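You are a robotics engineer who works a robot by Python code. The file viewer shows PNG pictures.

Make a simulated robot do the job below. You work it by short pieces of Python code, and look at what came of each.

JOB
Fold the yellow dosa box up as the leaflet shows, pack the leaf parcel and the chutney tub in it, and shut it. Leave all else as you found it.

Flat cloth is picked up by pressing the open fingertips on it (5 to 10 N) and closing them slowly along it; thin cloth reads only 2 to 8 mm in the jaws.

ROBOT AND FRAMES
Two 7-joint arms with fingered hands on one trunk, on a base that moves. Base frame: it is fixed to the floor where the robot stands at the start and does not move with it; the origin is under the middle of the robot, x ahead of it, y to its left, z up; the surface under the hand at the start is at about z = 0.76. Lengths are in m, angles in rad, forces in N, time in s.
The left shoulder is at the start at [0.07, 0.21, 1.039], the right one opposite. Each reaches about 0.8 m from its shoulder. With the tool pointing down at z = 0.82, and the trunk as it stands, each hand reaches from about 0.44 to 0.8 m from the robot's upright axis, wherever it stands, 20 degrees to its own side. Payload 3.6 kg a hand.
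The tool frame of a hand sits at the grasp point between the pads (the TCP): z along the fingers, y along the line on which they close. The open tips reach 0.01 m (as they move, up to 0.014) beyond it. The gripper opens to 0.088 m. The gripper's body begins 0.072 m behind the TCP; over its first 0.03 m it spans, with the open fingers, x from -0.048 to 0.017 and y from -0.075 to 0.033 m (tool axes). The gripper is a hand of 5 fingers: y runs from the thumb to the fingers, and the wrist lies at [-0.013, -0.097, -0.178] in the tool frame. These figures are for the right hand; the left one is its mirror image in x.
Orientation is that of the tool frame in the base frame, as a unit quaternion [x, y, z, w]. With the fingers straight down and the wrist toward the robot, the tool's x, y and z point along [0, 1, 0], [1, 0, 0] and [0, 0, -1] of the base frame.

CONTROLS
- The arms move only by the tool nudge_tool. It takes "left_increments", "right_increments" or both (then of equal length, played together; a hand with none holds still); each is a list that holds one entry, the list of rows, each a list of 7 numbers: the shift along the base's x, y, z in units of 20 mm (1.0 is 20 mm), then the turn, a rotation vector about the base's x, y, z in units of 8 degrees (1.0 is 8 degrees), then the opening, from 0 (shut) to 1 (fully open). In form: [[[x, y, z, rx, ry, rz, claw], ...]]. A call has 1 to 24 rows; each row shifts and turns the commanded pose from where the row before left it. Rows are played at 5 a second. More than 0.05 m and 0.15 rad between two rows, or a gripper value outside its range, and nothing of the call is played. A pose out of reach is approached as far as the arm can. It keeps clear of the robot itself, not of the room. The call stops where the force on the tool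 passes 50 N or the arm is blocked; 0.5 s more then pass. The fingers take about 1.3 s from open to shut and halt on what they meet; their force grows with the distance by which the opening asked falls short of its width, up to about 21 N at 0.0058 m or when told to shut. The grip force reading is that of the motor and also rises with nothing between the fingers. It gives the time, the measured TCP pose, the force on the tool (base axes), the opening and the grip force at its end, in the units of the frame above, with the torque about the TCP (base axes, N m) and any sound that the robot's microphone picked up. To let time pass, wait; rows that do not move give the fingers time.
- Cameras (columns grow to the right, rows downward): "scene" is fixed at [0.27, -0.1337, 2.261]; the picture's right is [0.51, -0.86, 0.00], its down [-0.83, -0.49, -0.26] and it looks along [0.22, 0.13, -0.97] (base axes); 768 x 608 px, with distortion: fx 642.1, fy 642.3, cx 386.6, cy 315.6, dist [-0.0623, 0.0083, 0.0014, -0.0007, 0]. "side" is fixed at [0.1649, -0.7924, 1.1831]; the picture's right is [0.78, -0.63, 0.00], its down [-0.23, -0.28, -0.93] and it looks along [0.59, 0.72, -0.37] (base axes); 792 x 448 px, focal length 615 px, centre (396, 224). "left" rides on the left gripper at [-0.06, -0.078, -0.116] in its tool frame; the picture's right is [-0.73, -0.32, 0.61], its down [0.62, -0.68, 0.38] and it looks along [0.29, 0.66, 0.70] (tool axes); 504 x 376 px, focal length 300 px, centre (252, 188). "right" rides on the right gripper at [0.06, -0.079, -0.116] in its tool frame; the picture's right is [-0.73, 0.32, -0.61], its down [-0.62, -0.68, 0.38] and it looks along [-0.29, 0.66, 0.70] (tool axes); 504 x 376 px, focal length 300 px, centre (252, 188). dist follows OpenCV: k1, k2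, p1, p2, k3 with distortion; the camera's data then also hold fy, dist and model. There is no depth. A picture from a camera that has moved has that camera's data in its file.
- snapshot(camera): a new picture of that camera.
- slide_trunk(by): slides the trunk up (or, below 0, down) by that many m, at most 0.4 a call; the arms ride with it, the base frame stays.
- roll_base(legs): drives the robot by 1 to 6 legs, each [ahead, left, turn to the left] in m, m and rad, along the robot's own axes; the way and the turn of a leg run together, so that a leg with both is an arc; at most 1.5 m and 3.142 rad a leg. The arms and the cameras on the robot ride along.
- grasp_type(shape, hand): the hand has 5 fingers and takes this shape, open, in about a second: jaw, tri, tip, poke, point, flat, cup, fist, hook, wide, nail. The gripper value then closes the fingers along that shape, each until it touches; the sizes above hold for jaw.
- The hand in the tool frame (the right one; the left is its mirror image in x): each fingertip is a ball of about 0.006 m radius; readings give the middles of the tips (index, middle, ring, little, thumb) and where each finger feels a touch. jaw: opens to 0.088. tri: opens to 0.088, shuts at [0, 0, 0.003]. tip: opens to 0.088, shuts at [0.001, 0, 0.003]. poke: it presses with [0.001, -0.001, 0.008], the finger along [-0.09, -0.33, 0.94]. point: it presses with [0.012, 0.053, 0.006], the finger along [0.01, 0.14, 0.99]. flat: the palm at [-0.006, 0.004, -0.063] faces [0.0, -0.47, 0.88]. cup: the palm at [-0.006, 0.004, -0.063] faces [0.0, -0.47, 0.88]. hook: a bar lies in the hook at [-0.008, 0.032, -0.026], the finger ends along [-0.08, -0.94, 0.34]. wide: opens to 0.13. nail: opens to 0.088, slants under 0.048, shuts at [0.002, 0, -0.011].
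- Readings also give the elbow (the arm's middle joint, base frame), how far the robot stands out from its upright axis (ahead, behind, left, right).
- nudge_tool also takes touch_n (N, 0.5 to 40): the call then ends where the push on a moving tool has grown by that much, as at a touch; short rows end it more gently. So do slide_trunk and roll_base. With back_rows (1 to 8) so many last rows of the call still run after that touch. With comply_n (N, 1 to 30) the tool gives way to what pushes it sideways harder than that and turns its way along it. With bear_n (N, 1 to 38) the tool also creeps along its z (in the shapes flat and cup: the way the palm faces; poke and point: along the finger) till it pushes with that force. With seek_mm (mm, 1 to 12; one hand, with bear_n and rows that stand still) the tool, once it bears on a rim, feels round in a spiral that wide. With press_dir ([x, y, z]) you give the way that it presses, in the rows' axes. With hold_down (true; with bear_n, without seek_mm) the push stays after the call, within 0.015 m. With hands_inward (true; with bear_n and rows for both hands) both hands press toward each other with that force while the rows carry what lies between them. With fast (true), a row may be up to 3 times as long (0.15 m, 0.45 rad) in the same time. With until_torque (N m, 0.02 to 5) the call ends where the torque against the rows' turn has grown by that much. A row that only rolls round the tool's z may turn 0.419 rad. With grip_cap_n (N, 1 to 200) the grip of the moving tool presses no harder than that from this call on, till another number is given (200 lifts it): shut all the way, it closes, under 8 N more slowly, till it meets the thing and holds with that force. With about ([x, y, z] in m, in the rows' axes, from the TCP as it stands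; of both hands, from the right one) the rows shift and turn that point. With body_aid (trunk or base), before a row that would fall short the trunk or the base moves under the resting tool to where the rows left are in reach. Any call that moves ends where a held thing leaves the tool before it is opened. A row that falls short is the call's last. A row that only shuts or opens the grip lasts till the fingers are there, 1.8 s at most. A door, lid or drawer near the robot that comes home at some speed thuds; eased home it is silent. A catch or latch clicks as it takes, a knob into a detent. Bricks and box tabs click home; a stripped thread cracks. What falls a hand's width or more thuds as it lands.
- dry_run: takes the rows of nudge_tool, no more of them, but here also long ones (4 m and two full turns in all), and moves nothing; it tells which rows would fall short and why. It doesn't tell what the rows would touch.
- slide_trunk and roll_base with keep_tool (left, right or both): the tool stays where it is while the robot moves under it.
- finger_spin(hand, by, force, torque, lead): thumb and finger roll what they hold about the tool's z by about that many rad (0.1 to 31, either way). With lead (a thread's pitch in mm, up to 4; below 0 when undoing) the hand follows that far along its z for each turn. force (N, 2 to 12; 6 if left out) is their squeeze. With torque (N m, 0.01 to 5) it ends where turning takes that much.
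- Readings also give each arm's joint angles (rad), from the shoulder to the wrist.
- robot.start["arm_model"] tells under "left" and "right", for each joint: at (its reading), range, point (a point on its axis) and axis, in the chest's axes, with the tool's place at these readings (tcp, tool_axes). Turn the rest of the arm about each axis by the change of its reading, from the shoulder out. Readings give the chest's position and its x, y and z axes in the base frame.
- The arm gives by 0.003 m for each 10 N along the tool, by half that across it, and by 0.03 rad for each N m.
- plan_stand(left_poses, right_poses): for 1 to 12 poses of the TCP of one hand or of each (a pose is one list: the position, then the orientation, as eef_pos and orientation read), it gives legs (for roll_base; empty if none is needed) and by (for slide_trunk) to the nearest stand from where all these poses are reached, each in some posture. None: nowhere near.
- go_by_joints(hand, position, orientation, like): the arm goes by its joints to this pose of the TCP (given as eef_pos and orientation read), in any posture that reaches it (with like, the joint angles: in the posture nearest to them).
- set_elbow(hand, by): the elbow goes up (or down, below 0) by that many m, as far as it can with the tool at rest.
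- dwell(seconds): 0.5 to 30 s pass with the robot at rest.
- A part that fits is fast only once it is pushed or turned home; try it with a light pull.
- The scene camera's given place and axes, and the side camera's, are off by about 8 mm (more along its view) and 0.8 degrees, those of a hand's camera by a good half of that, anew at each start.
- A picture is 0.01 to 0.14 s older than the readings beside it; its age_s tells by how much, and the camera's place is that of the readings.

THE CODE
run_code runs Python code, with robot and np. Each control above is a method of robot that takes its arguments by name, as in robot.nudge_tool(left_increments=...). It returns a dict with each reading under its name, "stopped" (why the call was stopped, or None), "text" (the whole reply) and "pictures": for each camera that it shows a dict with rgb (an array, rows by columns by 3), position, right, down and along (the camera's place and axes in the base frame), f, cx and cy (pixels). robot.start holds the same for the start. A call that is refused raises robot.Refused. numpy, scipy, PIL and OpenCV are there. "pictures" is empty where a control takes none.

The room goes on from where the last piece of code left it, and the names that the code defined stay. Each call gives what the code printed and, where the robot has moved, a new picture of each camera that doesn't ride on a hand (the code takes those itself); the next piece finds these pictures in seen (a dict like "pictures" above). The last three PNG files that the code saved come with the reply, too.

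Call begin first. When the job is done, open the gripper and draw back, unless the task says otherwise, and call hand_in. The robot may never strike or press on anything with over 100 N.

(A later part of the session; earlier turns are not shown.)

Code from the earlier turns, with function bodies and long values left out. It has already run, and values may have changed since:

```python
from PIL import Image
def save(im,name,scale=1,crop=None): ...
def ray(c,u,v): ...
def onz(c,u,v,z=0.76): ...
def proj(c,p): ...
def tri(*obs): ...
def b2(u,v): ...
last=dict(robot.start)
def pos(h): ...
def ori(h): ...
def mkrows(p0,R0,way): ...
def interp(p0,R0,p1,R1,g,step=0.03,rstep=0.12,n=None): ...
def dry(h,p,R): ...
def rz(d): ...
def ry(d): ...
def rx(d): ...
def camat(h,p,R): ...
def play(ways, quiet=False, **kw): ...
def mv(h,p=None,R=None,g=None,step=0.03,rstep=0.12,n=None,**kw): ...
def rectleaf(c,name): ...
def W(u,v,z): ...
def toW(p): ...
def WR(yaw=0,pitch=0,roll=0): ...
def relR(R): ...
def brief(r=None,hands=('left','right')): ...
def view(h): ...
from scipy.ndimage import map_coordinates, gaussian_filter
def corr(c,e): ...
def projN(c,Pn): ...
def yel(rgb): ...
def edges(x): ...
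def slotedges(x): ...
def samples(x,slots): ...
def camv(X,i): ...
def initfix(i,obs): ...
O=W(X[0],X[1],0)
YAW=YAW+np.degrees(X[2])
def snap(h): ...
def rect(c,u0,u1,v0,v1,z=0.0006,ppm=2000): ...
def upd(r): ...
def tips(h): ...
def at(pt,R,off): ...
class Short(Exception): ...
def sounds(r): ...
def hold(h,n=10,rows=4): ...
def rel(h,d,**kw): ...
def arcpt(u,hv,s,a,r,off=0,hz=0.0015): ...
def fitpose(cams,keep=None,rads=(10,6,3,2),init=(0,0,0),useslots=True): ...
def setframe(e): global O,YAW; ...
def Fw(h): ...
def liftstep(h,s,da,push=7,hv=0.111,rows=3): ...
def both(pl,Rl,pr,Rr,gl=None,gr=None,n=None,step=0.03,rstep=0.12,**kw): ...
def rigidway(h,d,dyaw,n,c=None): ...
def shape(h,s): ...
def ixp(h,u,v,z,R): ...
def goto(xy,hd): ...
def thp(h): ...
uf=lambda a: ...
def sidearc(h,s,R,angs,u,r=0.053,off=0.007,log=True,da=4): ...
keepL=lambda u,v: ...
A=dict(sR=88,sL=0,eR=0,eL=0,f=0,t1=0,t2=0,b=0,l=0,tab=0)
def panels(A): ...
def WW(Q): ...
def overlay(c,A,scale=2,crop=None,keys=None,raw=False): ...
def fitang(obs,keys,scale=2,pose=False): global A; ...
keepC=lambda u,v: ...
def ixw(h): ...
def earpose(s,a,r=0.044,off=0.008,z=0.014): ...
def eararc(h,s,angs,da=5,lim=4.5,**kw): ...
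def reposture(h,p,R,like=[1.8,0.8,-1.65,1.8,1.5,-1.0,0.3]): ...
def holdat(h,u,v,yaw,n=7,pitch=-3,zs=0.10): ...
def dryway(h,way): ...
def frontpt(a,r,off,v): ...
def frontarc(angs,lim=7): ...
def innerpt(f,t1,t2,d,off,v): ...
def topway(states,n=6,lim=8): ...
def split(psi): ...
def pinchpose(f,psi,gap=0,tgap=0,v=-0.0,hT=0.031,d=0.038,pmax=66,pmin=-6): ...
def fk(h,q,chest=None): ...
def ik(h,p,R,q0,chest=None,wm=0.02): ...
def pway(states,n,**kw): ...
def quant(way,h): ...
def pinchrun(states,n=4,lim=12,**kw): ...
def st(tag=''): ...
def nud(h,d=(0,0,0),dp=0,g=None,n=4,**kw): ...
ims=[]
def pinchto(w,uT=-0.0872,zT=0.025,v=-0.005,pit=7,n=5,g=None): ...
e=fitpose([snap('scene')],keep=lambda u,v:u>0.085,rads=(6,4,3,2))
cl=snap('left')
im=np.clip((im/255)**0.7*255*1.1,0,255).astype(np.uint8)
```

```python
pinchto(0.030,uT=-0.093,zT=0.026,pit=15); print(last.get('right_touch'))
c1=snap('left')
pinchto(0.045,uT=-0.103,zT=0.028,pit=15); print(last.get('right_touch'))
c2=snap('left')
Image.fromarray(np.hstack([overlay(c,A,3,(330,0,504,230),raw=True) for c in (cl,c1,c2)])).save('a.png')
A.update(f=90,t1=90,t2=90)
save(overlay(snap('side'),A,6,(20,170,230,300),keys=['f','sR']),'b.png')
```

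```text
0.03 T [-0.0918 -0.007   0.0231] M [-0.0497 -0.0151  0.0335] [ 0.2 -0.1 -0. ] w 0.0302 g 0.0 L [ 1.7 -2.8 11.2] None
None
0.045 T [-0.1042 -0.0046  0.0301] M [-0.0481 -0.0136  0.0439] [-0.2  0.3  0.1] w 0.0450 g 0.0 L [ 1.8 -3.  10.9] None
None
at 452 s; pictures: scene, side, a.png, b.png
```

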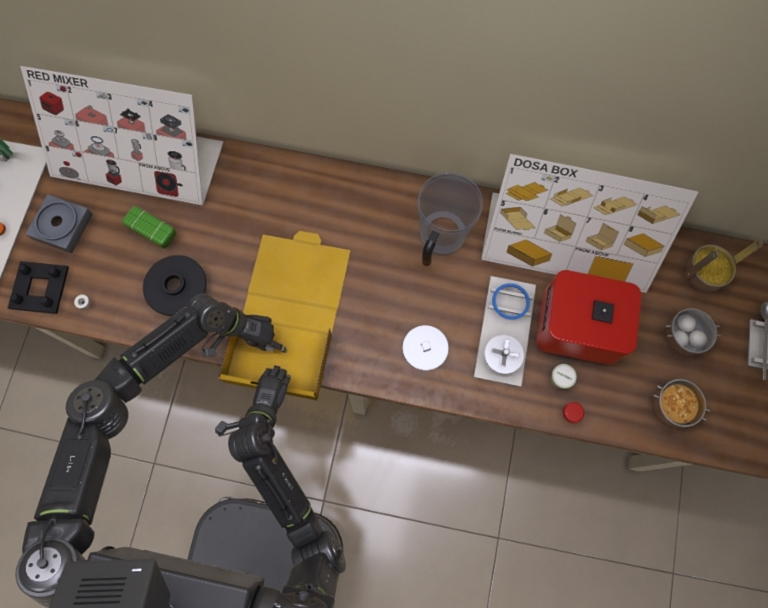

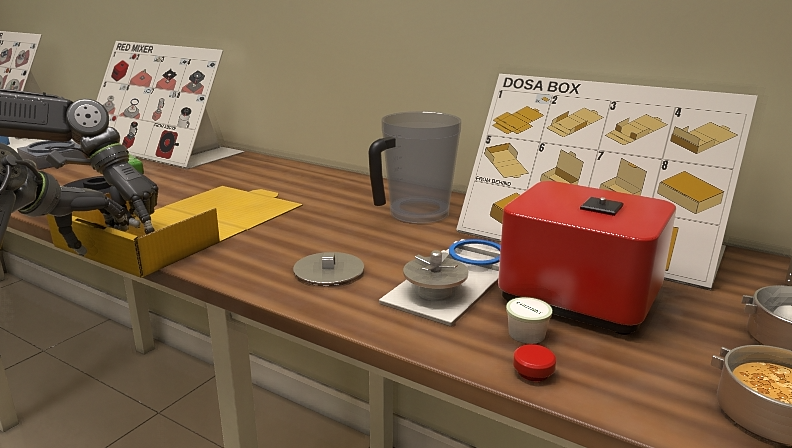

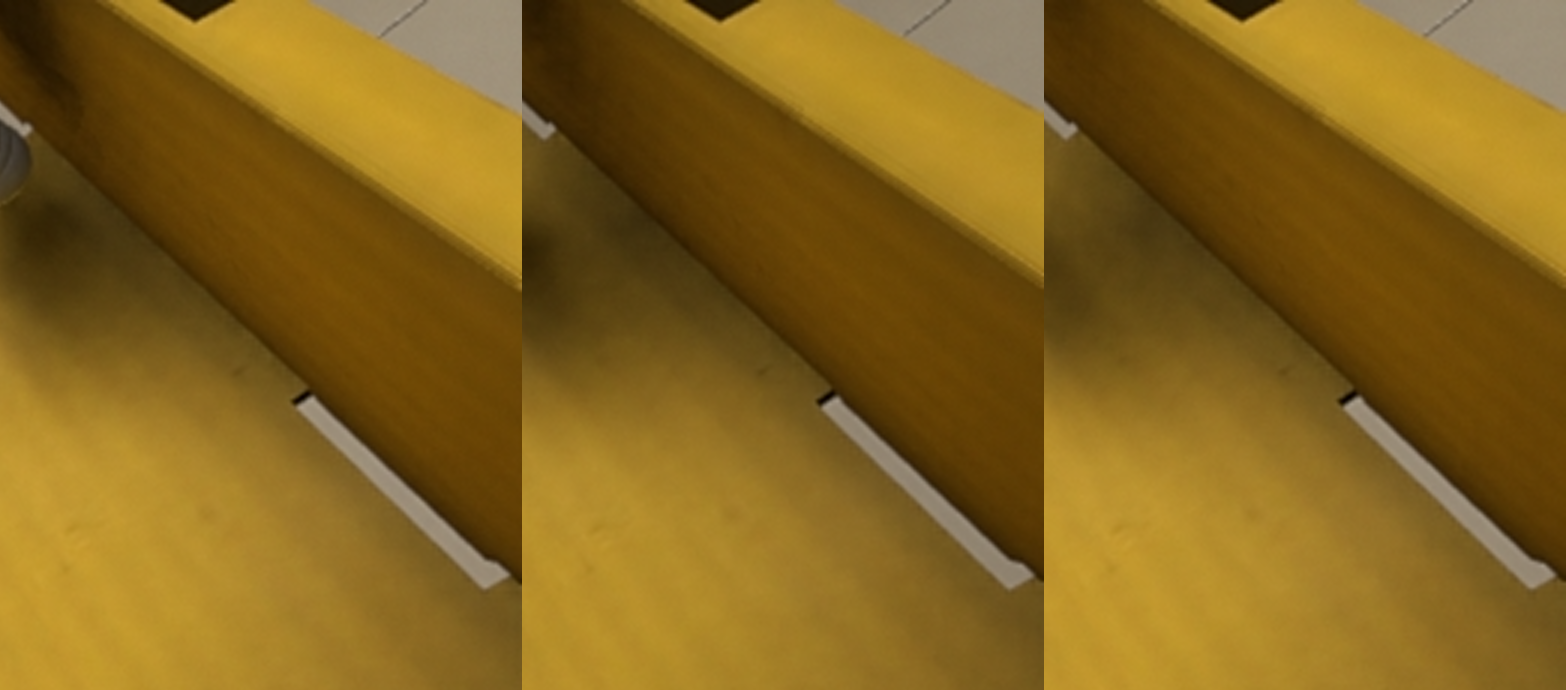

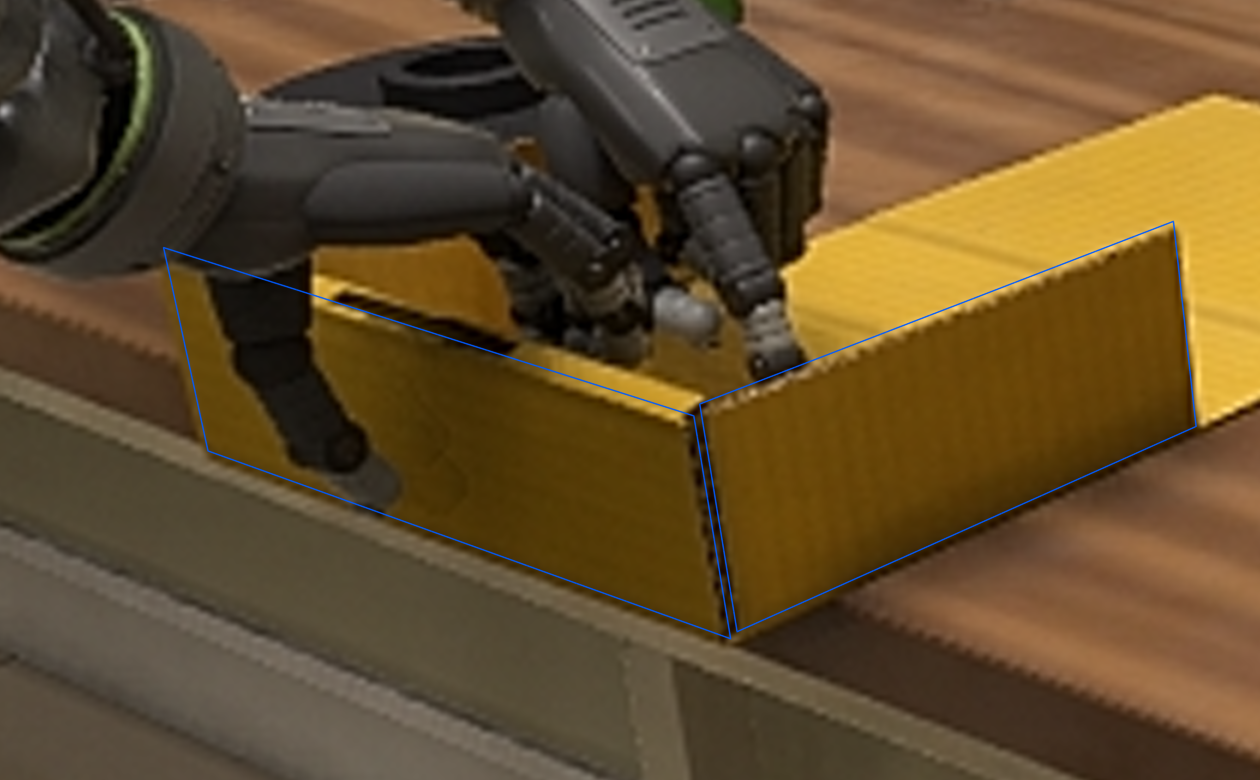

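```python
mv('right',W(-0.085,-0.02,0.10),WR(0,25),g=0.8)
mv('right',W(-0.15,-0.06,0.08),WR(10,55))
c3=snap('right')
p=W(-0.135,-0.085,-0.085);R=WR(10,72)
dryway('right',interp(pos('right'),ori('right'),p,R,0.8,n=8))
c=camat('right',p,R); print(toW(c['position']),proj(c,W(-.072,.06,0)),proj(c,W(-.072,-.06,0)))
mv('right',W(-0.16,-0.075,0.0),WR(10,65)); mv('right',p,R)
c4=snap('right')
save(overlay(c3,A,keys=['f','t1','slotT']),'a.png'); save(np.clip((overlay(c4,A,2,raw=True)/255.)**0.7*255,0,255).astype(np.uint8),'b.png')
```

```text
t=452.9 stop=None
  r W=[-0.0844 -0.0211  0.0997] ypr=(-0.1,24.7,-0.1) F=[ 0.32 -0.    0.2 ] w=0.0687 g=0.0
t=454.4 stop=None
  r W=[-0.1505 -0.0601  0.0798] ypr=(9.7,54.9,0.2) F=[-0.25  0.19 -1.  ] w=0.0690 g=0.0
  dry: every row is in reach
[-0.2781 -0.0493 -0.1243] [121.6136  45.0891] [251.1022 143.2088]
t=455.6 stop=None
  r W=[-0.1619 -0.075   0.0002] ypr=(10.3,65.2,0.0) F=[-0.29 -0.22 -0.7 ] w=0.0690 g=0.0
t=456.8 stop=None
  r W=[-0.1334 -0.086  -0.0851] ypr=(9.9,72.0,-0.2) F=[-0.23 -0.34  0.6 ] w=0.0690 g=0.1
at 457 s; pictures: scene, side, a.png, b.png
```

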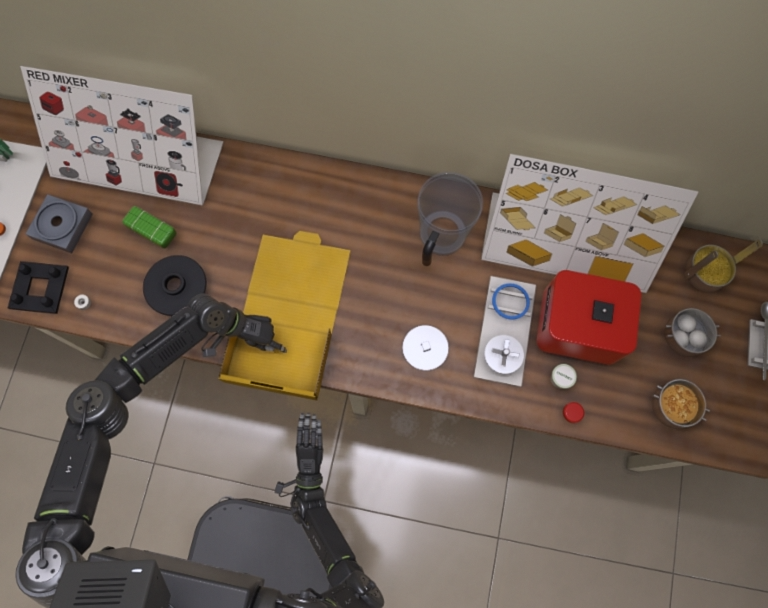

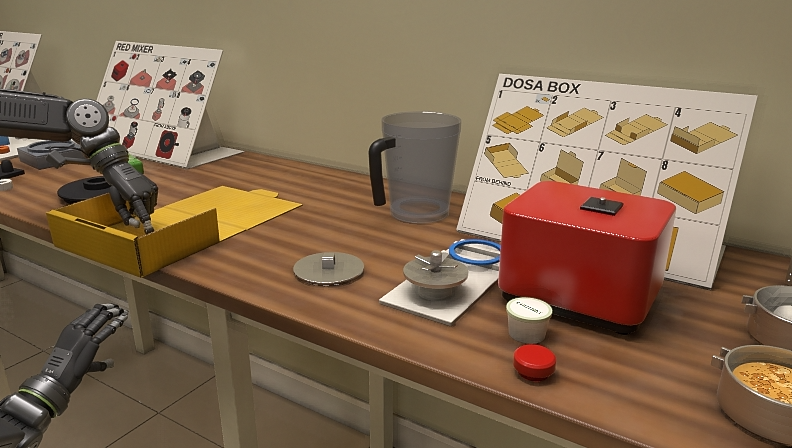

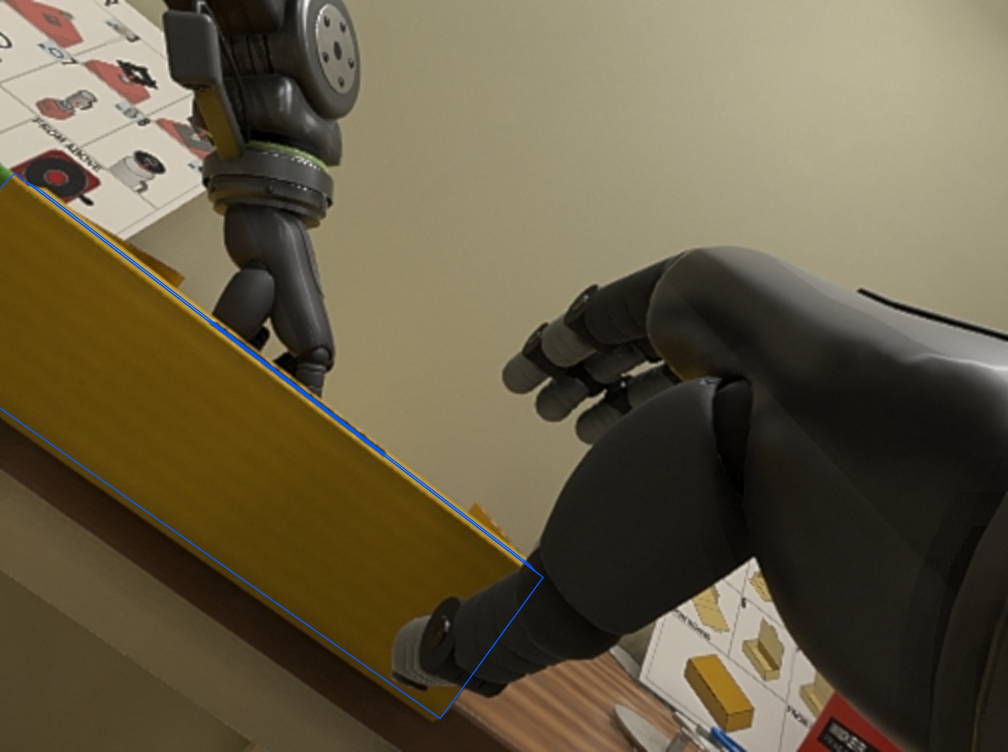

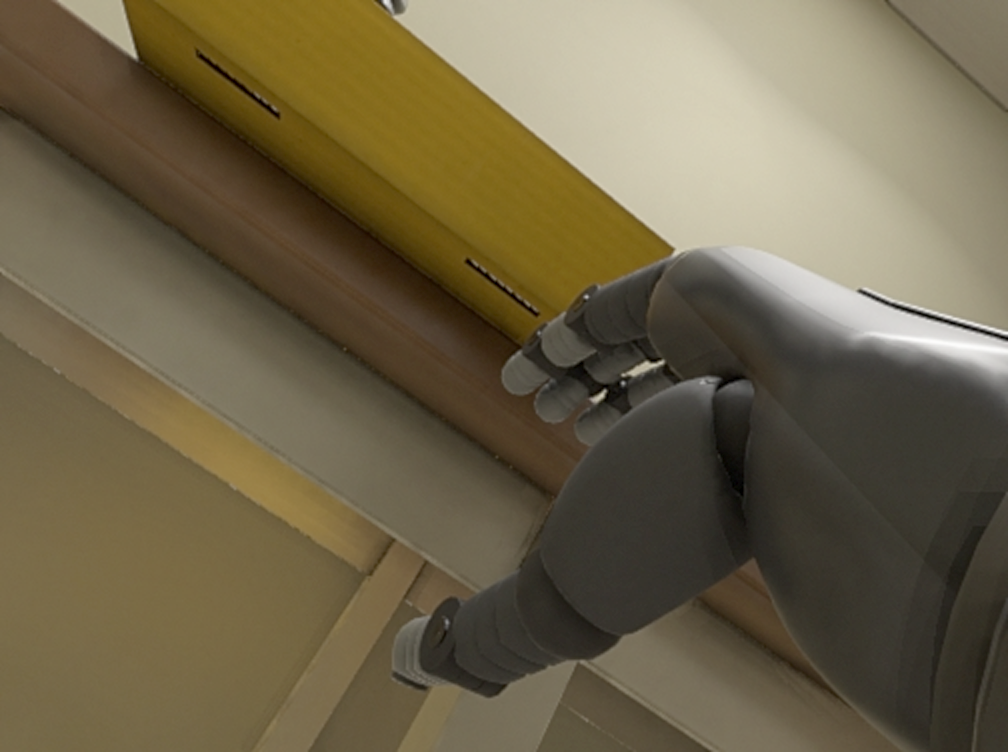

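```python
g_=lambda a:np.clip((a/255.)**0.6*255,0,255).astype(np.uint8)
Image.fromarray(np.hstack([g_(overlay(c4,A,12,(90,15,150,70),raw=True)),g_(overlay(c4,A,12,(222,115,282,170),raw=True))])).save('a.png')
save(overlay(snap('side'),A,8,(30,190,170,290),raw=True),'b.png')
```

```text
at 457 s; pictures: a.png, b.png
```

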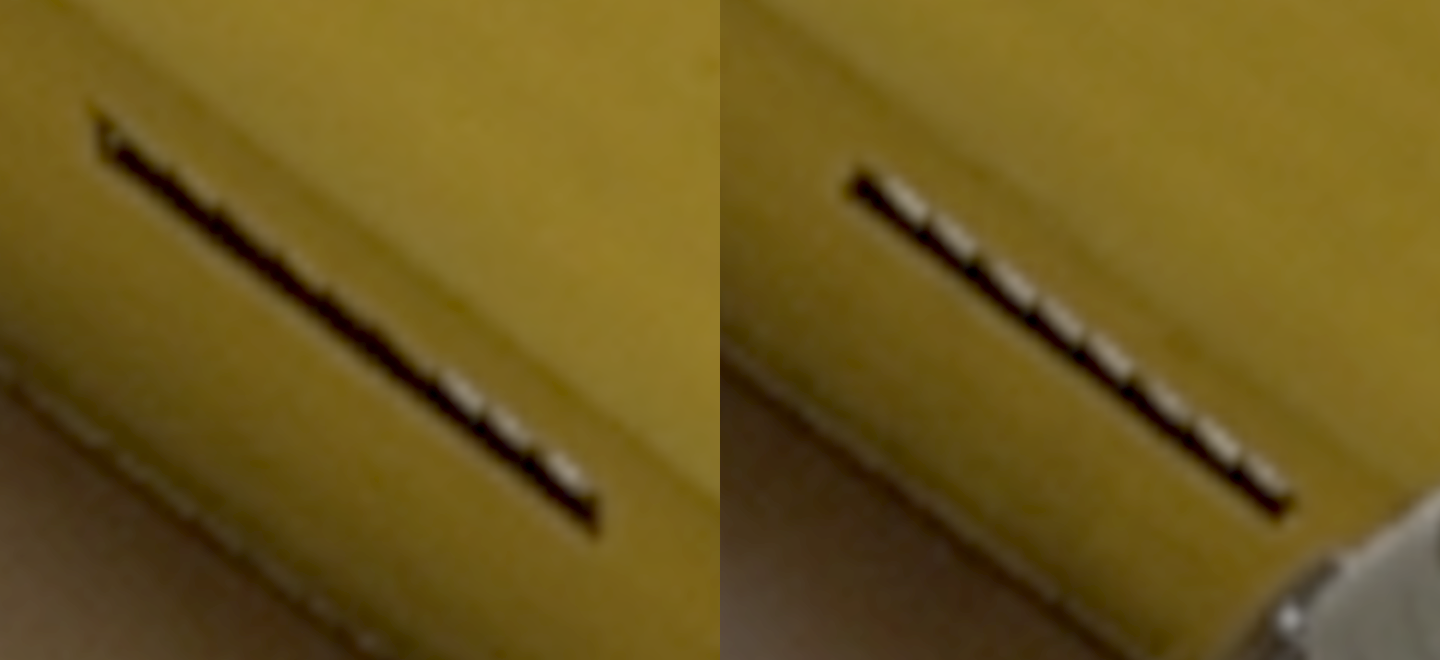

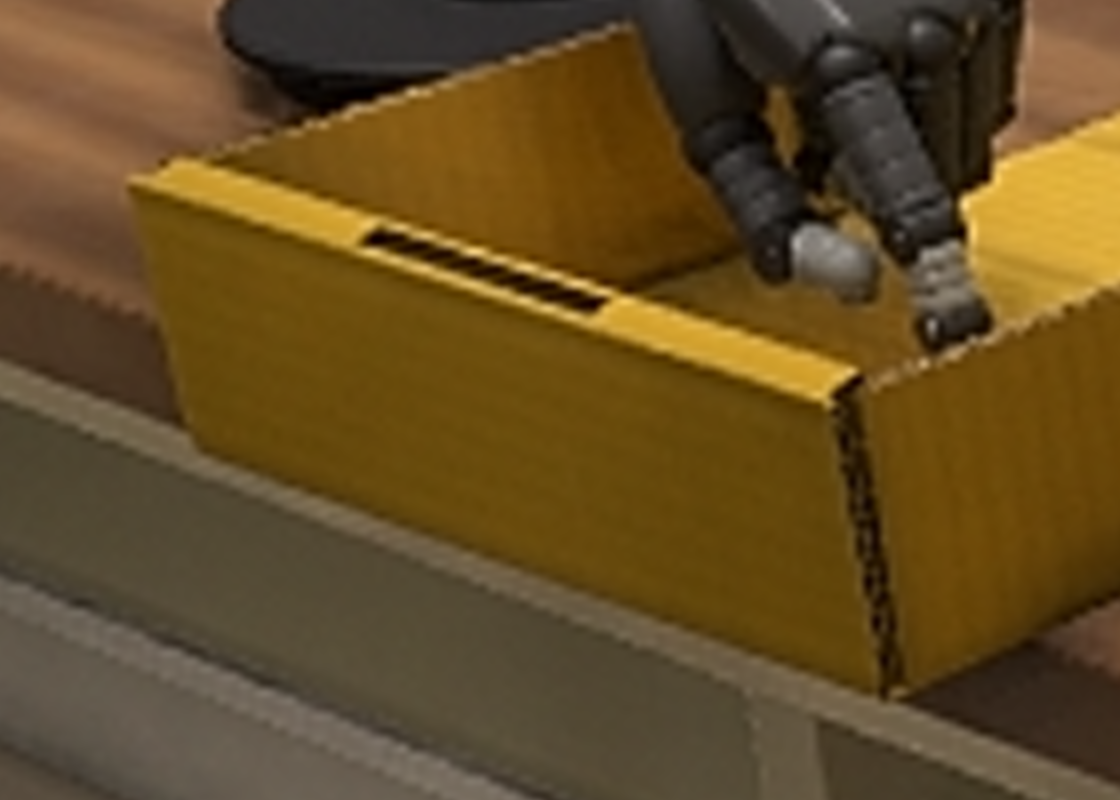

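```python
mv('right',W(-0.17,-0.09,0.02),WR(10,62),quiet=True); mv('right',W(-0.17,-0.12,0.12),WR(35,30),quiet=True)
shape('right','point')
R=WR(30,3)
mv('right',ixp('right',-0.076,-0.06,0.11,R),R)
mv('right',ixp('right',-0.076,-0.06,0.078,R),R,step=0.01)
c1=snap('left')
r=mv('right',ixp('right',-0.076,-0.06,0.06,R),R,step=0.002,touch_n=2); print(ixw('right'))
r=mv('right',n=8,bear_n=8,press_dir=[0,0,-1]); print(ixw('right'))
c2=snap('left'); brief()
r=rel('right',(0,0,0.015),n=4)
c3=snap('left')
Image.fromarray(np.hstack([overlay(c,A,3,(330,0,504,230),raw=True) for c in (c1,c2,c3)])).save('a.png')
```

```text
right point [[0.0119, 0.0568, -0.0019], [-0.0079, -0.006, -0.0441], [-0.0213, -0.0082, -0.0491], [-0.0315, -0.0078, -0.0507], [0.0207, 0.0315, -0.0215]]
t=462.9 stop=None
  r W=[-0.1167 -0.0971  0.106 ] ypr=(29.8,2.8,-0.2) F=[-0.1  -0.28  0.2 ] w=0.0000 g=0.0
t=464.2 stop=None
  r W=[-0.1178 -0.0953  0.0747] ypr=(29.8,3.0,-0.1) F=[0.1 0.6 0.4] w=0.0000 g=0.0
t=466.0 stop=stopped in row 7 (right hand): the force on the tool changed by as much as was asked; the commanded pose now lies on the row's line, as far along as the tool got
  r W=[-0.117  -0.0971  0.0673] ypr=(30.3,3.2,0.3) F=[ 0.41 -0.35  0.4 ] w=0.0805 g=0.1 right_touch=[[0.0107, 0.0529, 0.0042], None, None, None, None]
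[-0.0767 -0.0599  0.0712]
t=468.2 stop=None
  r W=[-0.1162 -0.0963  0.0652] ypr=(30.3,4.0,0.5) Fm=[-1.37 -0.07  6.25] w=0.0805 g=0.0 right_touch=[[0.0129, 0.0542, 0.0026], None, None, None, None]
[-0.0759 -0.0592  0.0699]
t=468.2 stop=None
  l W=[0.025  0.0459 0.0085] ypr=(-85.7,-1.8,0.0) Fm=[ 0.86  0.21 10.49] w=0.0000 g=0.1 left_touch=[[-0.0128, 0.0571, 0.0038], None, None, None, None]
  r W=[-0.1162 -0.0963  0.0652] ypr=(30.3,4.0,0.5) Fm=[-1.37 -0.07  6.25] w=0.0805 g=0.0 right_touch=[[0.0129, 0.0542, 0.0026], None, None, None, None]
t=469.6 stop=None
  r W=[-0.1154 -0.0969  0.0777] ypr=(30.4,3.4,0.3) F=[-0.3  -0.85 -0.2 ] w=0.0002 g=0.1
at 470 s; pictures: scene, side, a.png
```

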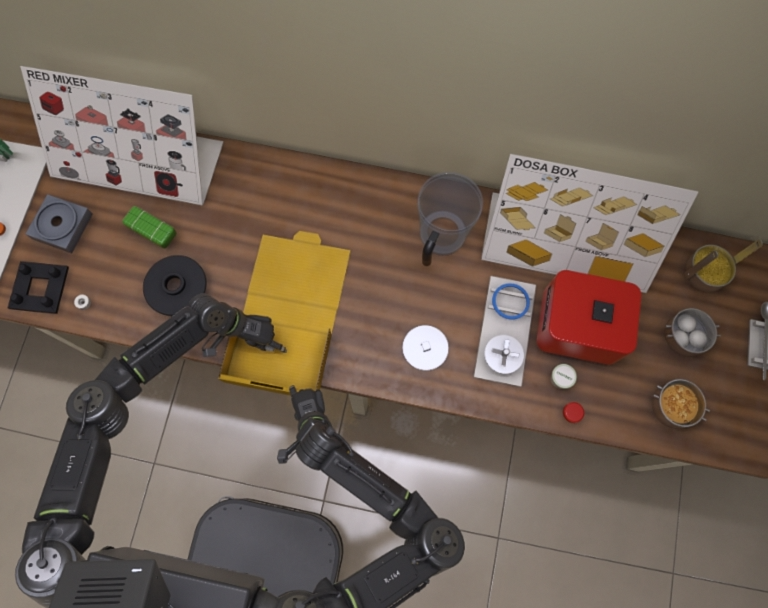

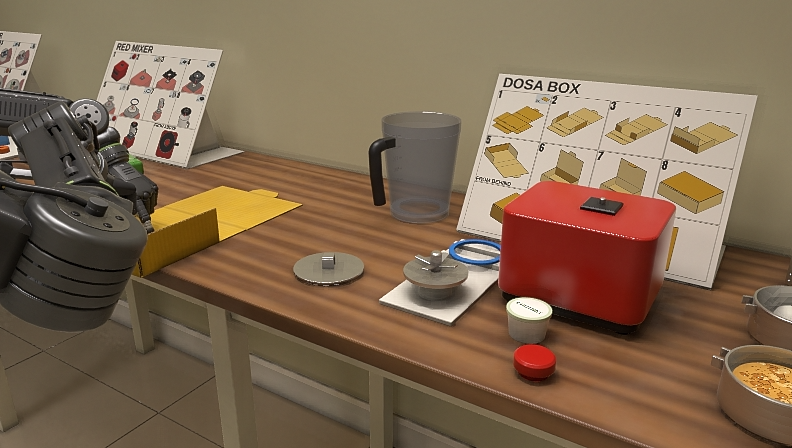

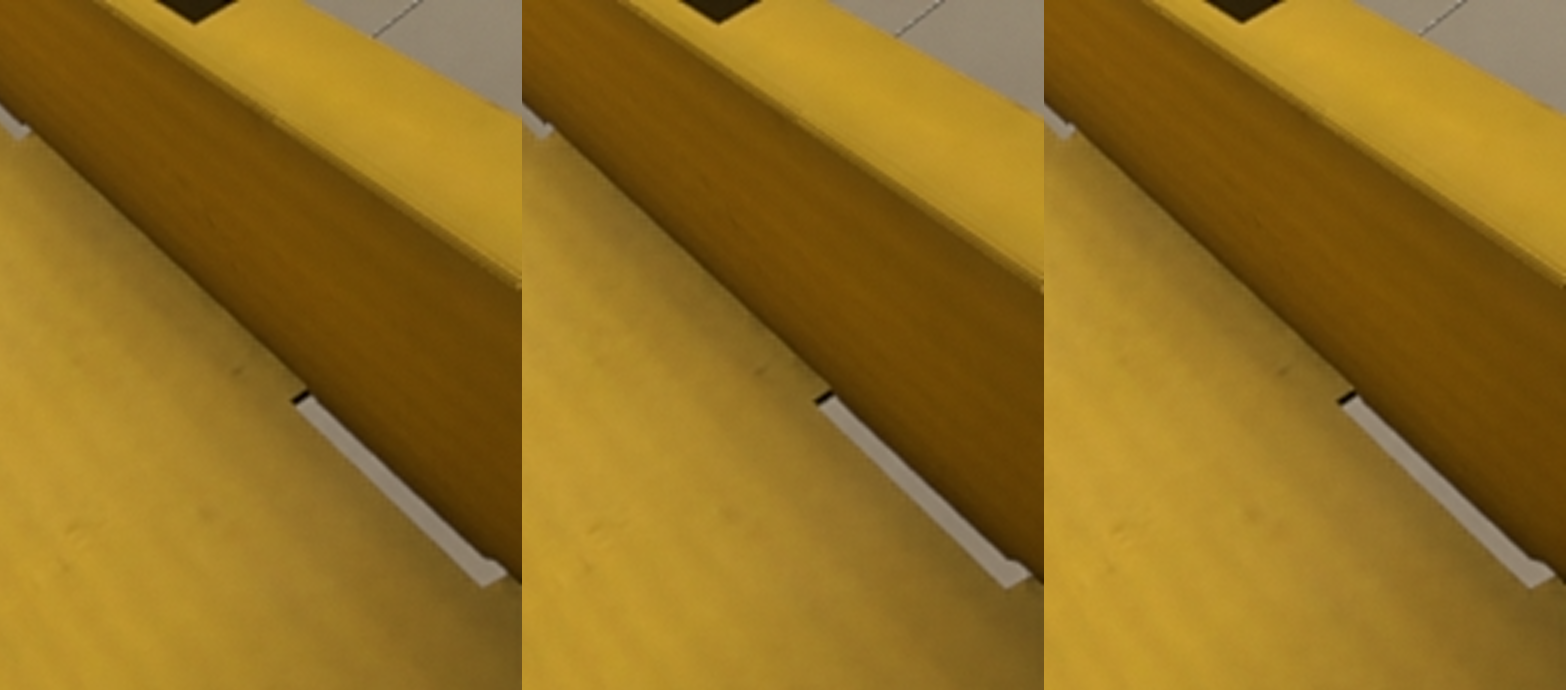

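```python
cin0=snap('left')
rel('right',(0,0,0.05),quiet=True); mv('right',W(-0.09,-0.22,0.15),WR(45,10),quiet=True)
rel('left',(0,0,0.012),n=3,quiet=True); rel('left',(0,0,0.09),quiet=True)
mv('left',W(-0.04,0.10,0.13),WR(-80,0))
r=upd(robot.roll_base(legs=[[0.10,0,0]])); print(r['robot x, y, heading']); brief()
e=fitpose([snap('scene')],keep=lambda u,v:u>0.085,rads=(6,4,3,2)); setframe(e)
R=WR(-105,5); p=ixp('left',0.085,-0.04,0.03,R)
c=camat('left',p,R); print(toW(c['position']),proj(c,W(-.072,.06,0)),proj(c,W(-.072,-.06,0)))
dryway('left',[(p+[0,0,0.08],R,1),(p,R,1)])
```

```text
t=476.0 stop=None
  l W=[-0.0416  0.0994  0.13  ] ypr=(-80.1,-0.1,0.5) F=[-0.44 -0.06  0.3 ] w=0.0000 g=0.1
[-0.0044, 0.0862, 0.33]
t=477.6 stop=None
  l W=[0.0629 0.0985 0.1306] ypr=(-80.1,-0.2,0.1) F=[-0.75  0.58 -0.2 ] w=0.0000 g=0.1
  r W=[ 0.0138 -0.2195  0.1496] ypr=(44.6,10.1,0.3) F=[-0.39 -0.5  -0.8 ] w=0.0002 g=0.0
fit [-0.0007  0.0035] -0.15550900681644123 [30] med 0.04
frame [0.4423 0.2381 0.76  ] 19.084727240769098
[0.075  0.1089 0.1332] [681.5911 -24.248 ] [404.1494 -10.2113]
  dry: every row is in reach
at 478 s; pictures: scene, side
```

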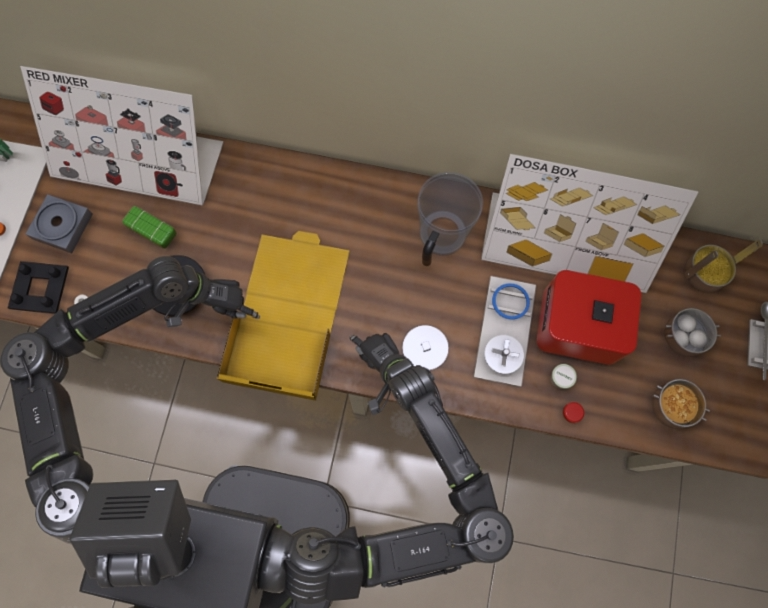

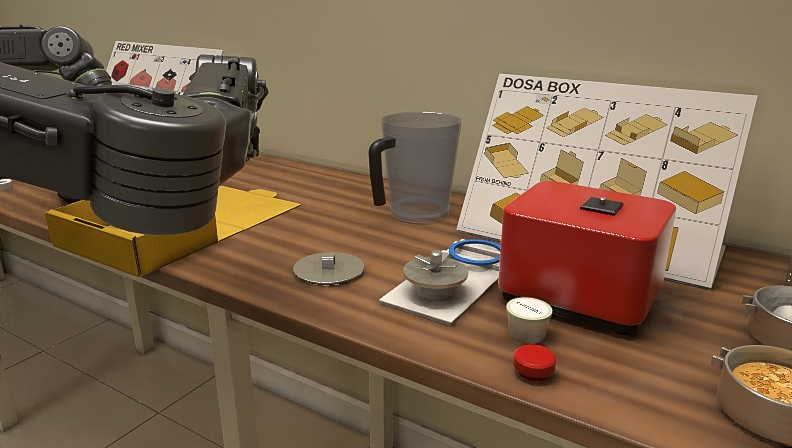

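```python
for yaw,pit,roll,ip in [(-100,12,-25,(0.04,-0.05,0.035)),(-110,10,-20,(0.04,-0.05,0.035)),(-115,15,-20,(0.03,-0.06,0.04)),(-100,15,-35,(0.03,-0.05,0.04))]:
    R=WR(yaw,pit,roll); p=ixp('left',*ip,R); c=camat('left',p,R)
    print(yaw,pit,roll,toW(c['position']),proj(c,W(-.072,.06,0)).round(),proj(c,W(-.072,-.06,0)).round(),'wrist',toW(p+R.apply([0.013,-0.097,-0.178])),'palm',toW(p+R.apply([0.048,-0.044,-0.1])))
    dryway('left',[(p+[0,0,0.08],R,1),(p,R,1)])
```

```text
-100 12 -25 [0.059  0.1018 0.1326] [581. 229.] [385. 127.] wrist [0.1532 0.1171 0.1531] palm [0.1454 0.0494 0.0792]
  dry: every row is in reach
-110 10 -20 [0.0777 0.0956 0.1365] [565. 163.] [365. 106.] wrist [0.1708 0.093  0.1658] palm [0.1575 0.0279 0.0903]
  dry: left hand would fall short: row 1, 2 (row 1: joint 5, 6 at its end (1 is at the shoulder); short by 0.006 m and 0.035 rad; no clear posture reaches the last pose from here; it does with the base 0.1 m ahead and 0.0 to the left; it does with the tool turned by [0.367, -0.367, -0.07] rad about the base axes; with body_aid the robo
-115 15 -20 [0.0792 0.0903 0.1289] [579. 173.] [363. 126.] wrist [0.1729 0.0845 0.1556] palm [0.1535 0.0148 0.0857]
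  dry: left hand would fall short: row 1, 2 (row 1: joint 5, 6 at its end (1 is at the shoulder); short by 0.013 m and 0.087 rad; no clear posture reaches the last pose from here; it does with the base 0.1 m ahead and 0.0 to the left; it does with the tool turned by [0.349, -0.401, -0.035] rad about the base axes; with body_aid the rob
-100 15 -35 [0.0619 0.1038 0.1308] [535. 284.] [368. 164.] wrist [0.1578 0.1218 0.134 ] palm [0.1389 0.0527 0.0634]
  dry: left hand would fall short: row 2 (row 2: joint 5, 6 at its end (1 is at the shoulder); short by 0.061 m and 0.017 rad; the last pose is in reach with the trunk moved by -0.1 m; with body_aid the robot looks for a place from which the rows are in reach)
at 478 s; pictures: scene, side
```

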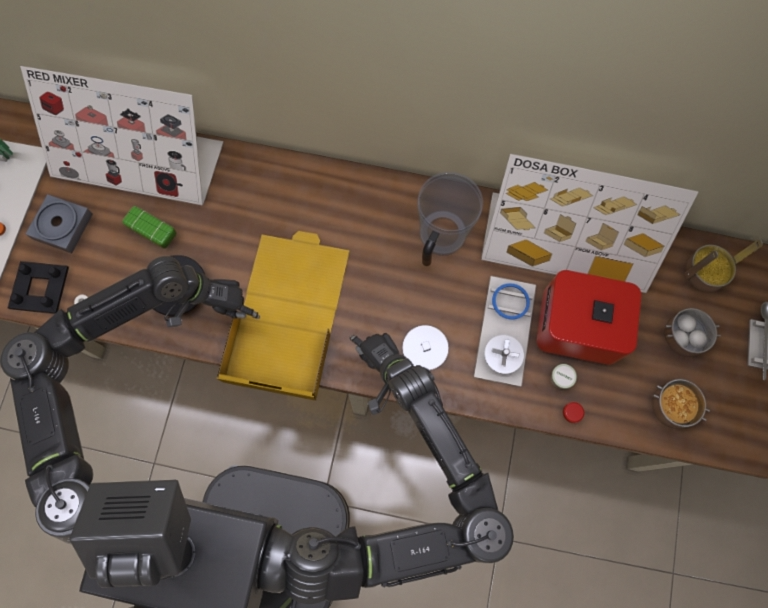

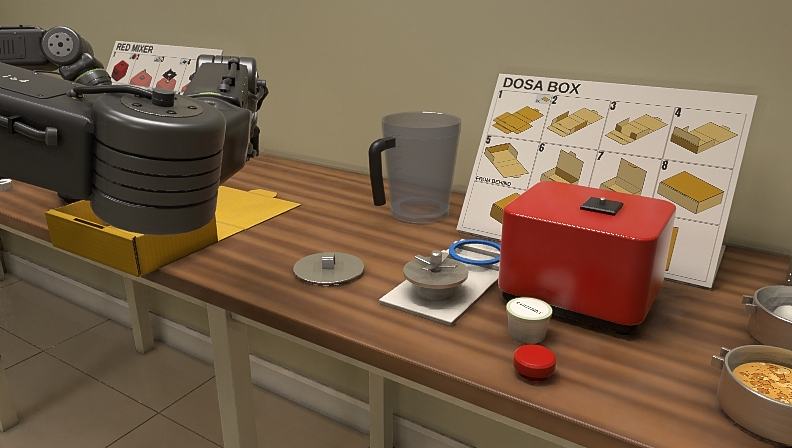

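```python
R=WR(-98,12,-25); p=ixp('left',0.025,-0.07,0.028,R)
mv('left',p+[0,0,0.08],R,quiet=True); mv('left',p,R,step=0.015)
cin1=snap('left'); q=proj(cin1,W(-.072,-.06,0)).astype(int); print(q,toW(cin1['position']))
A.update(f=89,t1=90,t2=91)
save(overlay(cin1,A,keys=['slotL','slotR','t2','slotT']),'b.png')
save(g_(overlay(cin1,A,12,(q[0]-45,q[1]-40,q[0]+45,q[1]+40),raw=True)),'a.png')
```

```text
t=480.9 stop=None
  l W=[ 0.0383 -0.0177  0.013 ] ypr=(-98.1,11.9,-24.9) F=[-0.8  -0.47  0.  ] w=0.0000 g=0.2
[379 143] [0.0394 0.0902 0.1333]
at 481 s; pictures: scene, side, b.png, a.png
```

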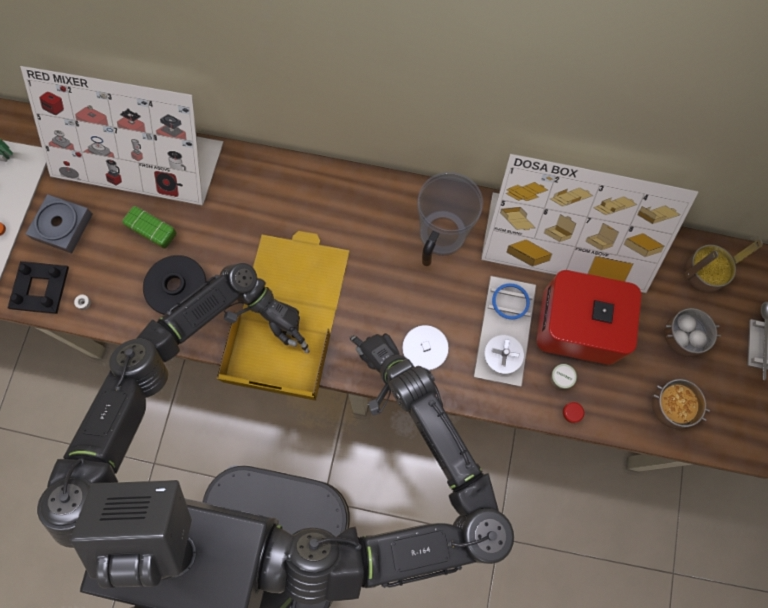

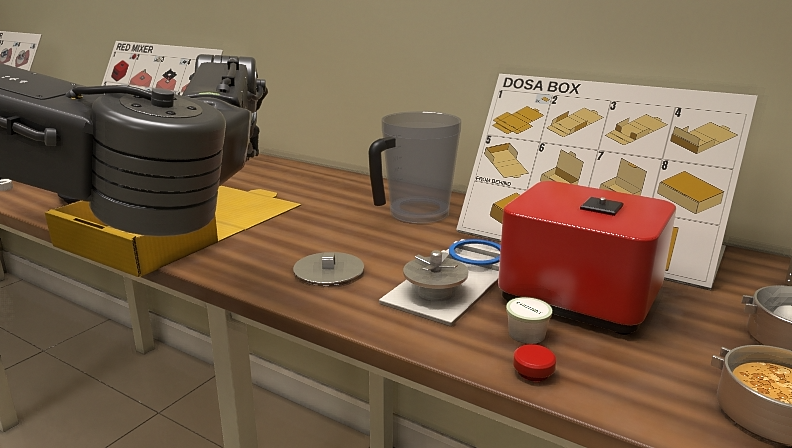

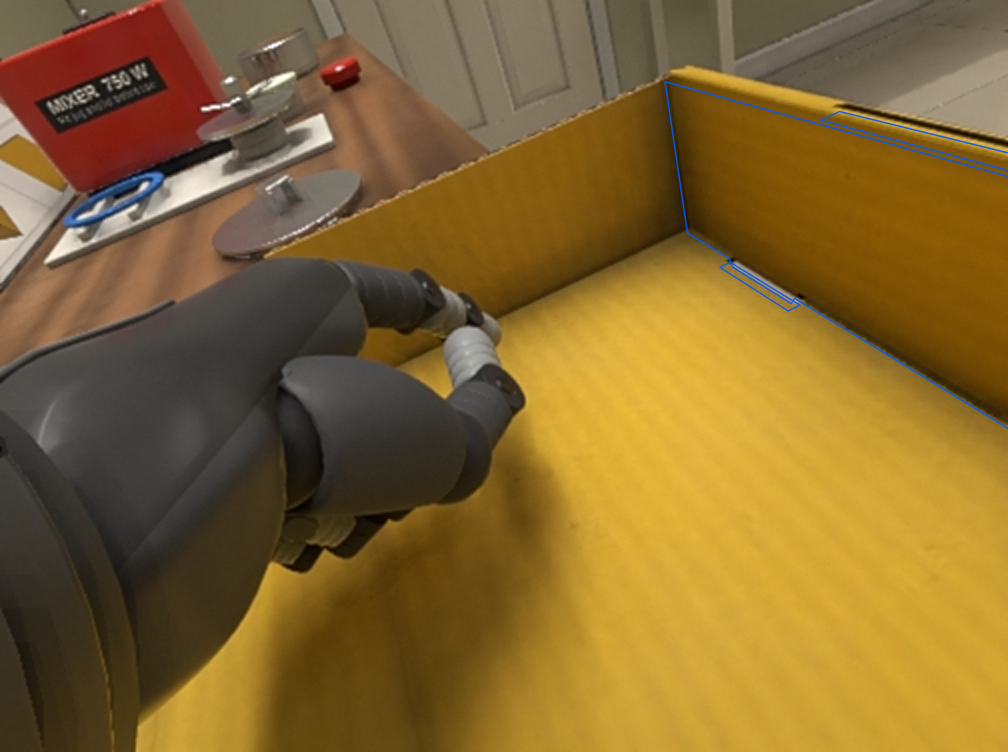

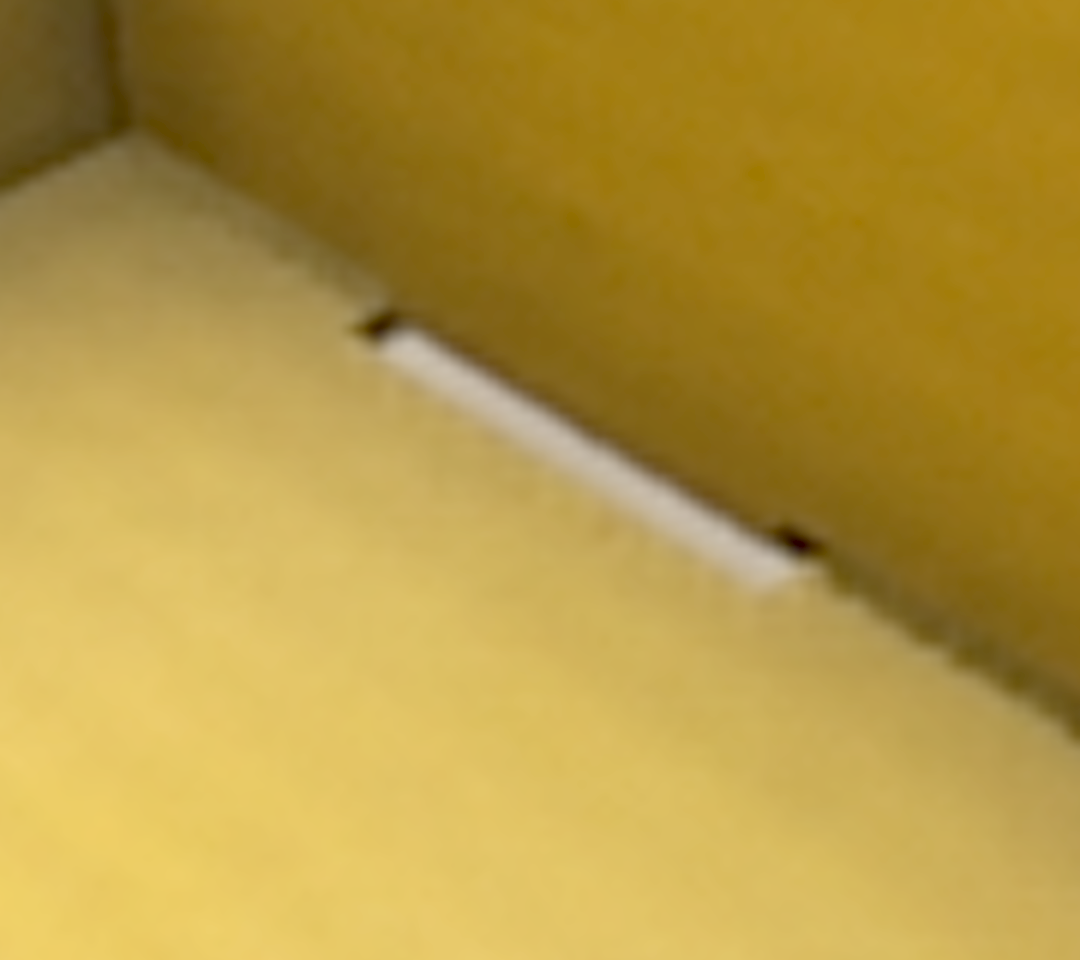

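```python
def slotprof(c,v0,v1):
    us=np.arange(-0.082,-0.062,0.0001);vs=np.linspace(v0,v1,25);U,V=np.meshgrid(us,vs,indexing='ij')
    uv=projN(c,WW(np.c_[U.ravel(),V.ravel(),np.full(U.size,0.0006)])); b=map_coordinates(c['rgb'][...,2].astype(float),[uv[:,1],uv[:,0]],order=1).reshape(U.shape).mean(1)
    k=b.argmax(); lo=np.median(b[:20]); hi=np.median(b[-20:])
    a0=np.interp((b[k]+lo)/2,b[max(0,k-40):k+1],us[max(0,k-40):k+1]); a1=np.interp(-(b[k]+hi)/2,-b[k:k+40],us[k:k+40])
    cp=toW(c['position']); print('edges %.4f %.4f gap %.2f mm peak %.0f cot %.2f'%(a0,a1,(a1-a0)*1e3,b[k],(cp[0]+0.072)/cp[2]))
slotprof(cin1,-0.072,-0.056)
sv=(O.copy(),YAW); O=np.array([0.4442,0.235,0.76]);YAW=19.24
slotprof(cin0,0.05,0.072); slotprof(cin0,-0.072,-0.056)
O,YAW=sv
# strip height
print(tri((cin1,838/2,104/2),(snap('side'),30+600/8,190+304/8)))
```

```text
edges -0.0757 -0.0729 gap 2.80 mm peak 122 cot 0.84
edges -0.0738 -0.0713 gap 2.51 mm peak 107 cot 0.21
edges -0.0739 -0.0713 gap 2.55 mm peak 102 cot 0.21
(array([0.3809, 0.1746, 0.8229]), [array([-5.3,  2.2]), array([-1.7, -0.2])])
at 481 s; pictures: none, as the robot has not moved
```

```python
rel('left',(0,0,0.08),quiet=True)
R=WR(-55,-2)
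mv('left',ixp('left',0.02,0,0.11,R),R,quiet=True); print(last['left_joint angles'])
mv('left',ixp('left',0.02,0,0.014,R),R,step=0.02,quiet=True)
mv('left',ixp('left',0.02,0,0.0,R),R,step=0.002,touch_n=2,quiet=True)
mv('left',n=5,bear_n=4,press_dir=[0,0,-1])
rel('left',(0.10,0,0),n=14,bear_n=4,press_dir=[0,0,-1])
rel('left',(0,0,0.012),n=3,quiet=True); rel('left',(0,0,0.09),quiet=True)
e=fitpose([snap('scene')],keep=lambda u,v:u>0.085,init=(0.095,0,0),rads=(10,6,4,3,2)); setframe(e)
save(overlay(snap('scene'),A,4,(170,180,400,420)),'a.png')
```

```text
[1.621, 0.737, -1.864, 2.011, 1.215, -0.749, 0.475]
t=488.4 stop=None
  l W=[-0.0005  0.051   0.0086] ypr=(-55.2,-1.6,0.1) Fm=[-0.08  0.47  2.68] w=0.0000 g=0.0 left_touch=[[-0.0111, 0.055, 0.0044], None, None, None, None]
t=491.8 stop=None
  l W=[0.1003 0.0501 0.0081] ypr=(-55.1,-1.7,-0.0) F=[-1.84 -0.42  3.2 ] w=0.0805 g=0.0 left_touch=[[-0.013, 0.0554, 0.0044], None, None, None, None]
fit [ 0.0822 -0.0022] 0.009546647449966009 [30] med 0.05
frame [0.5208 0.2629 0.76  ] 19.094273888219064
at 494 s; pictures: scene, side, a.png
```

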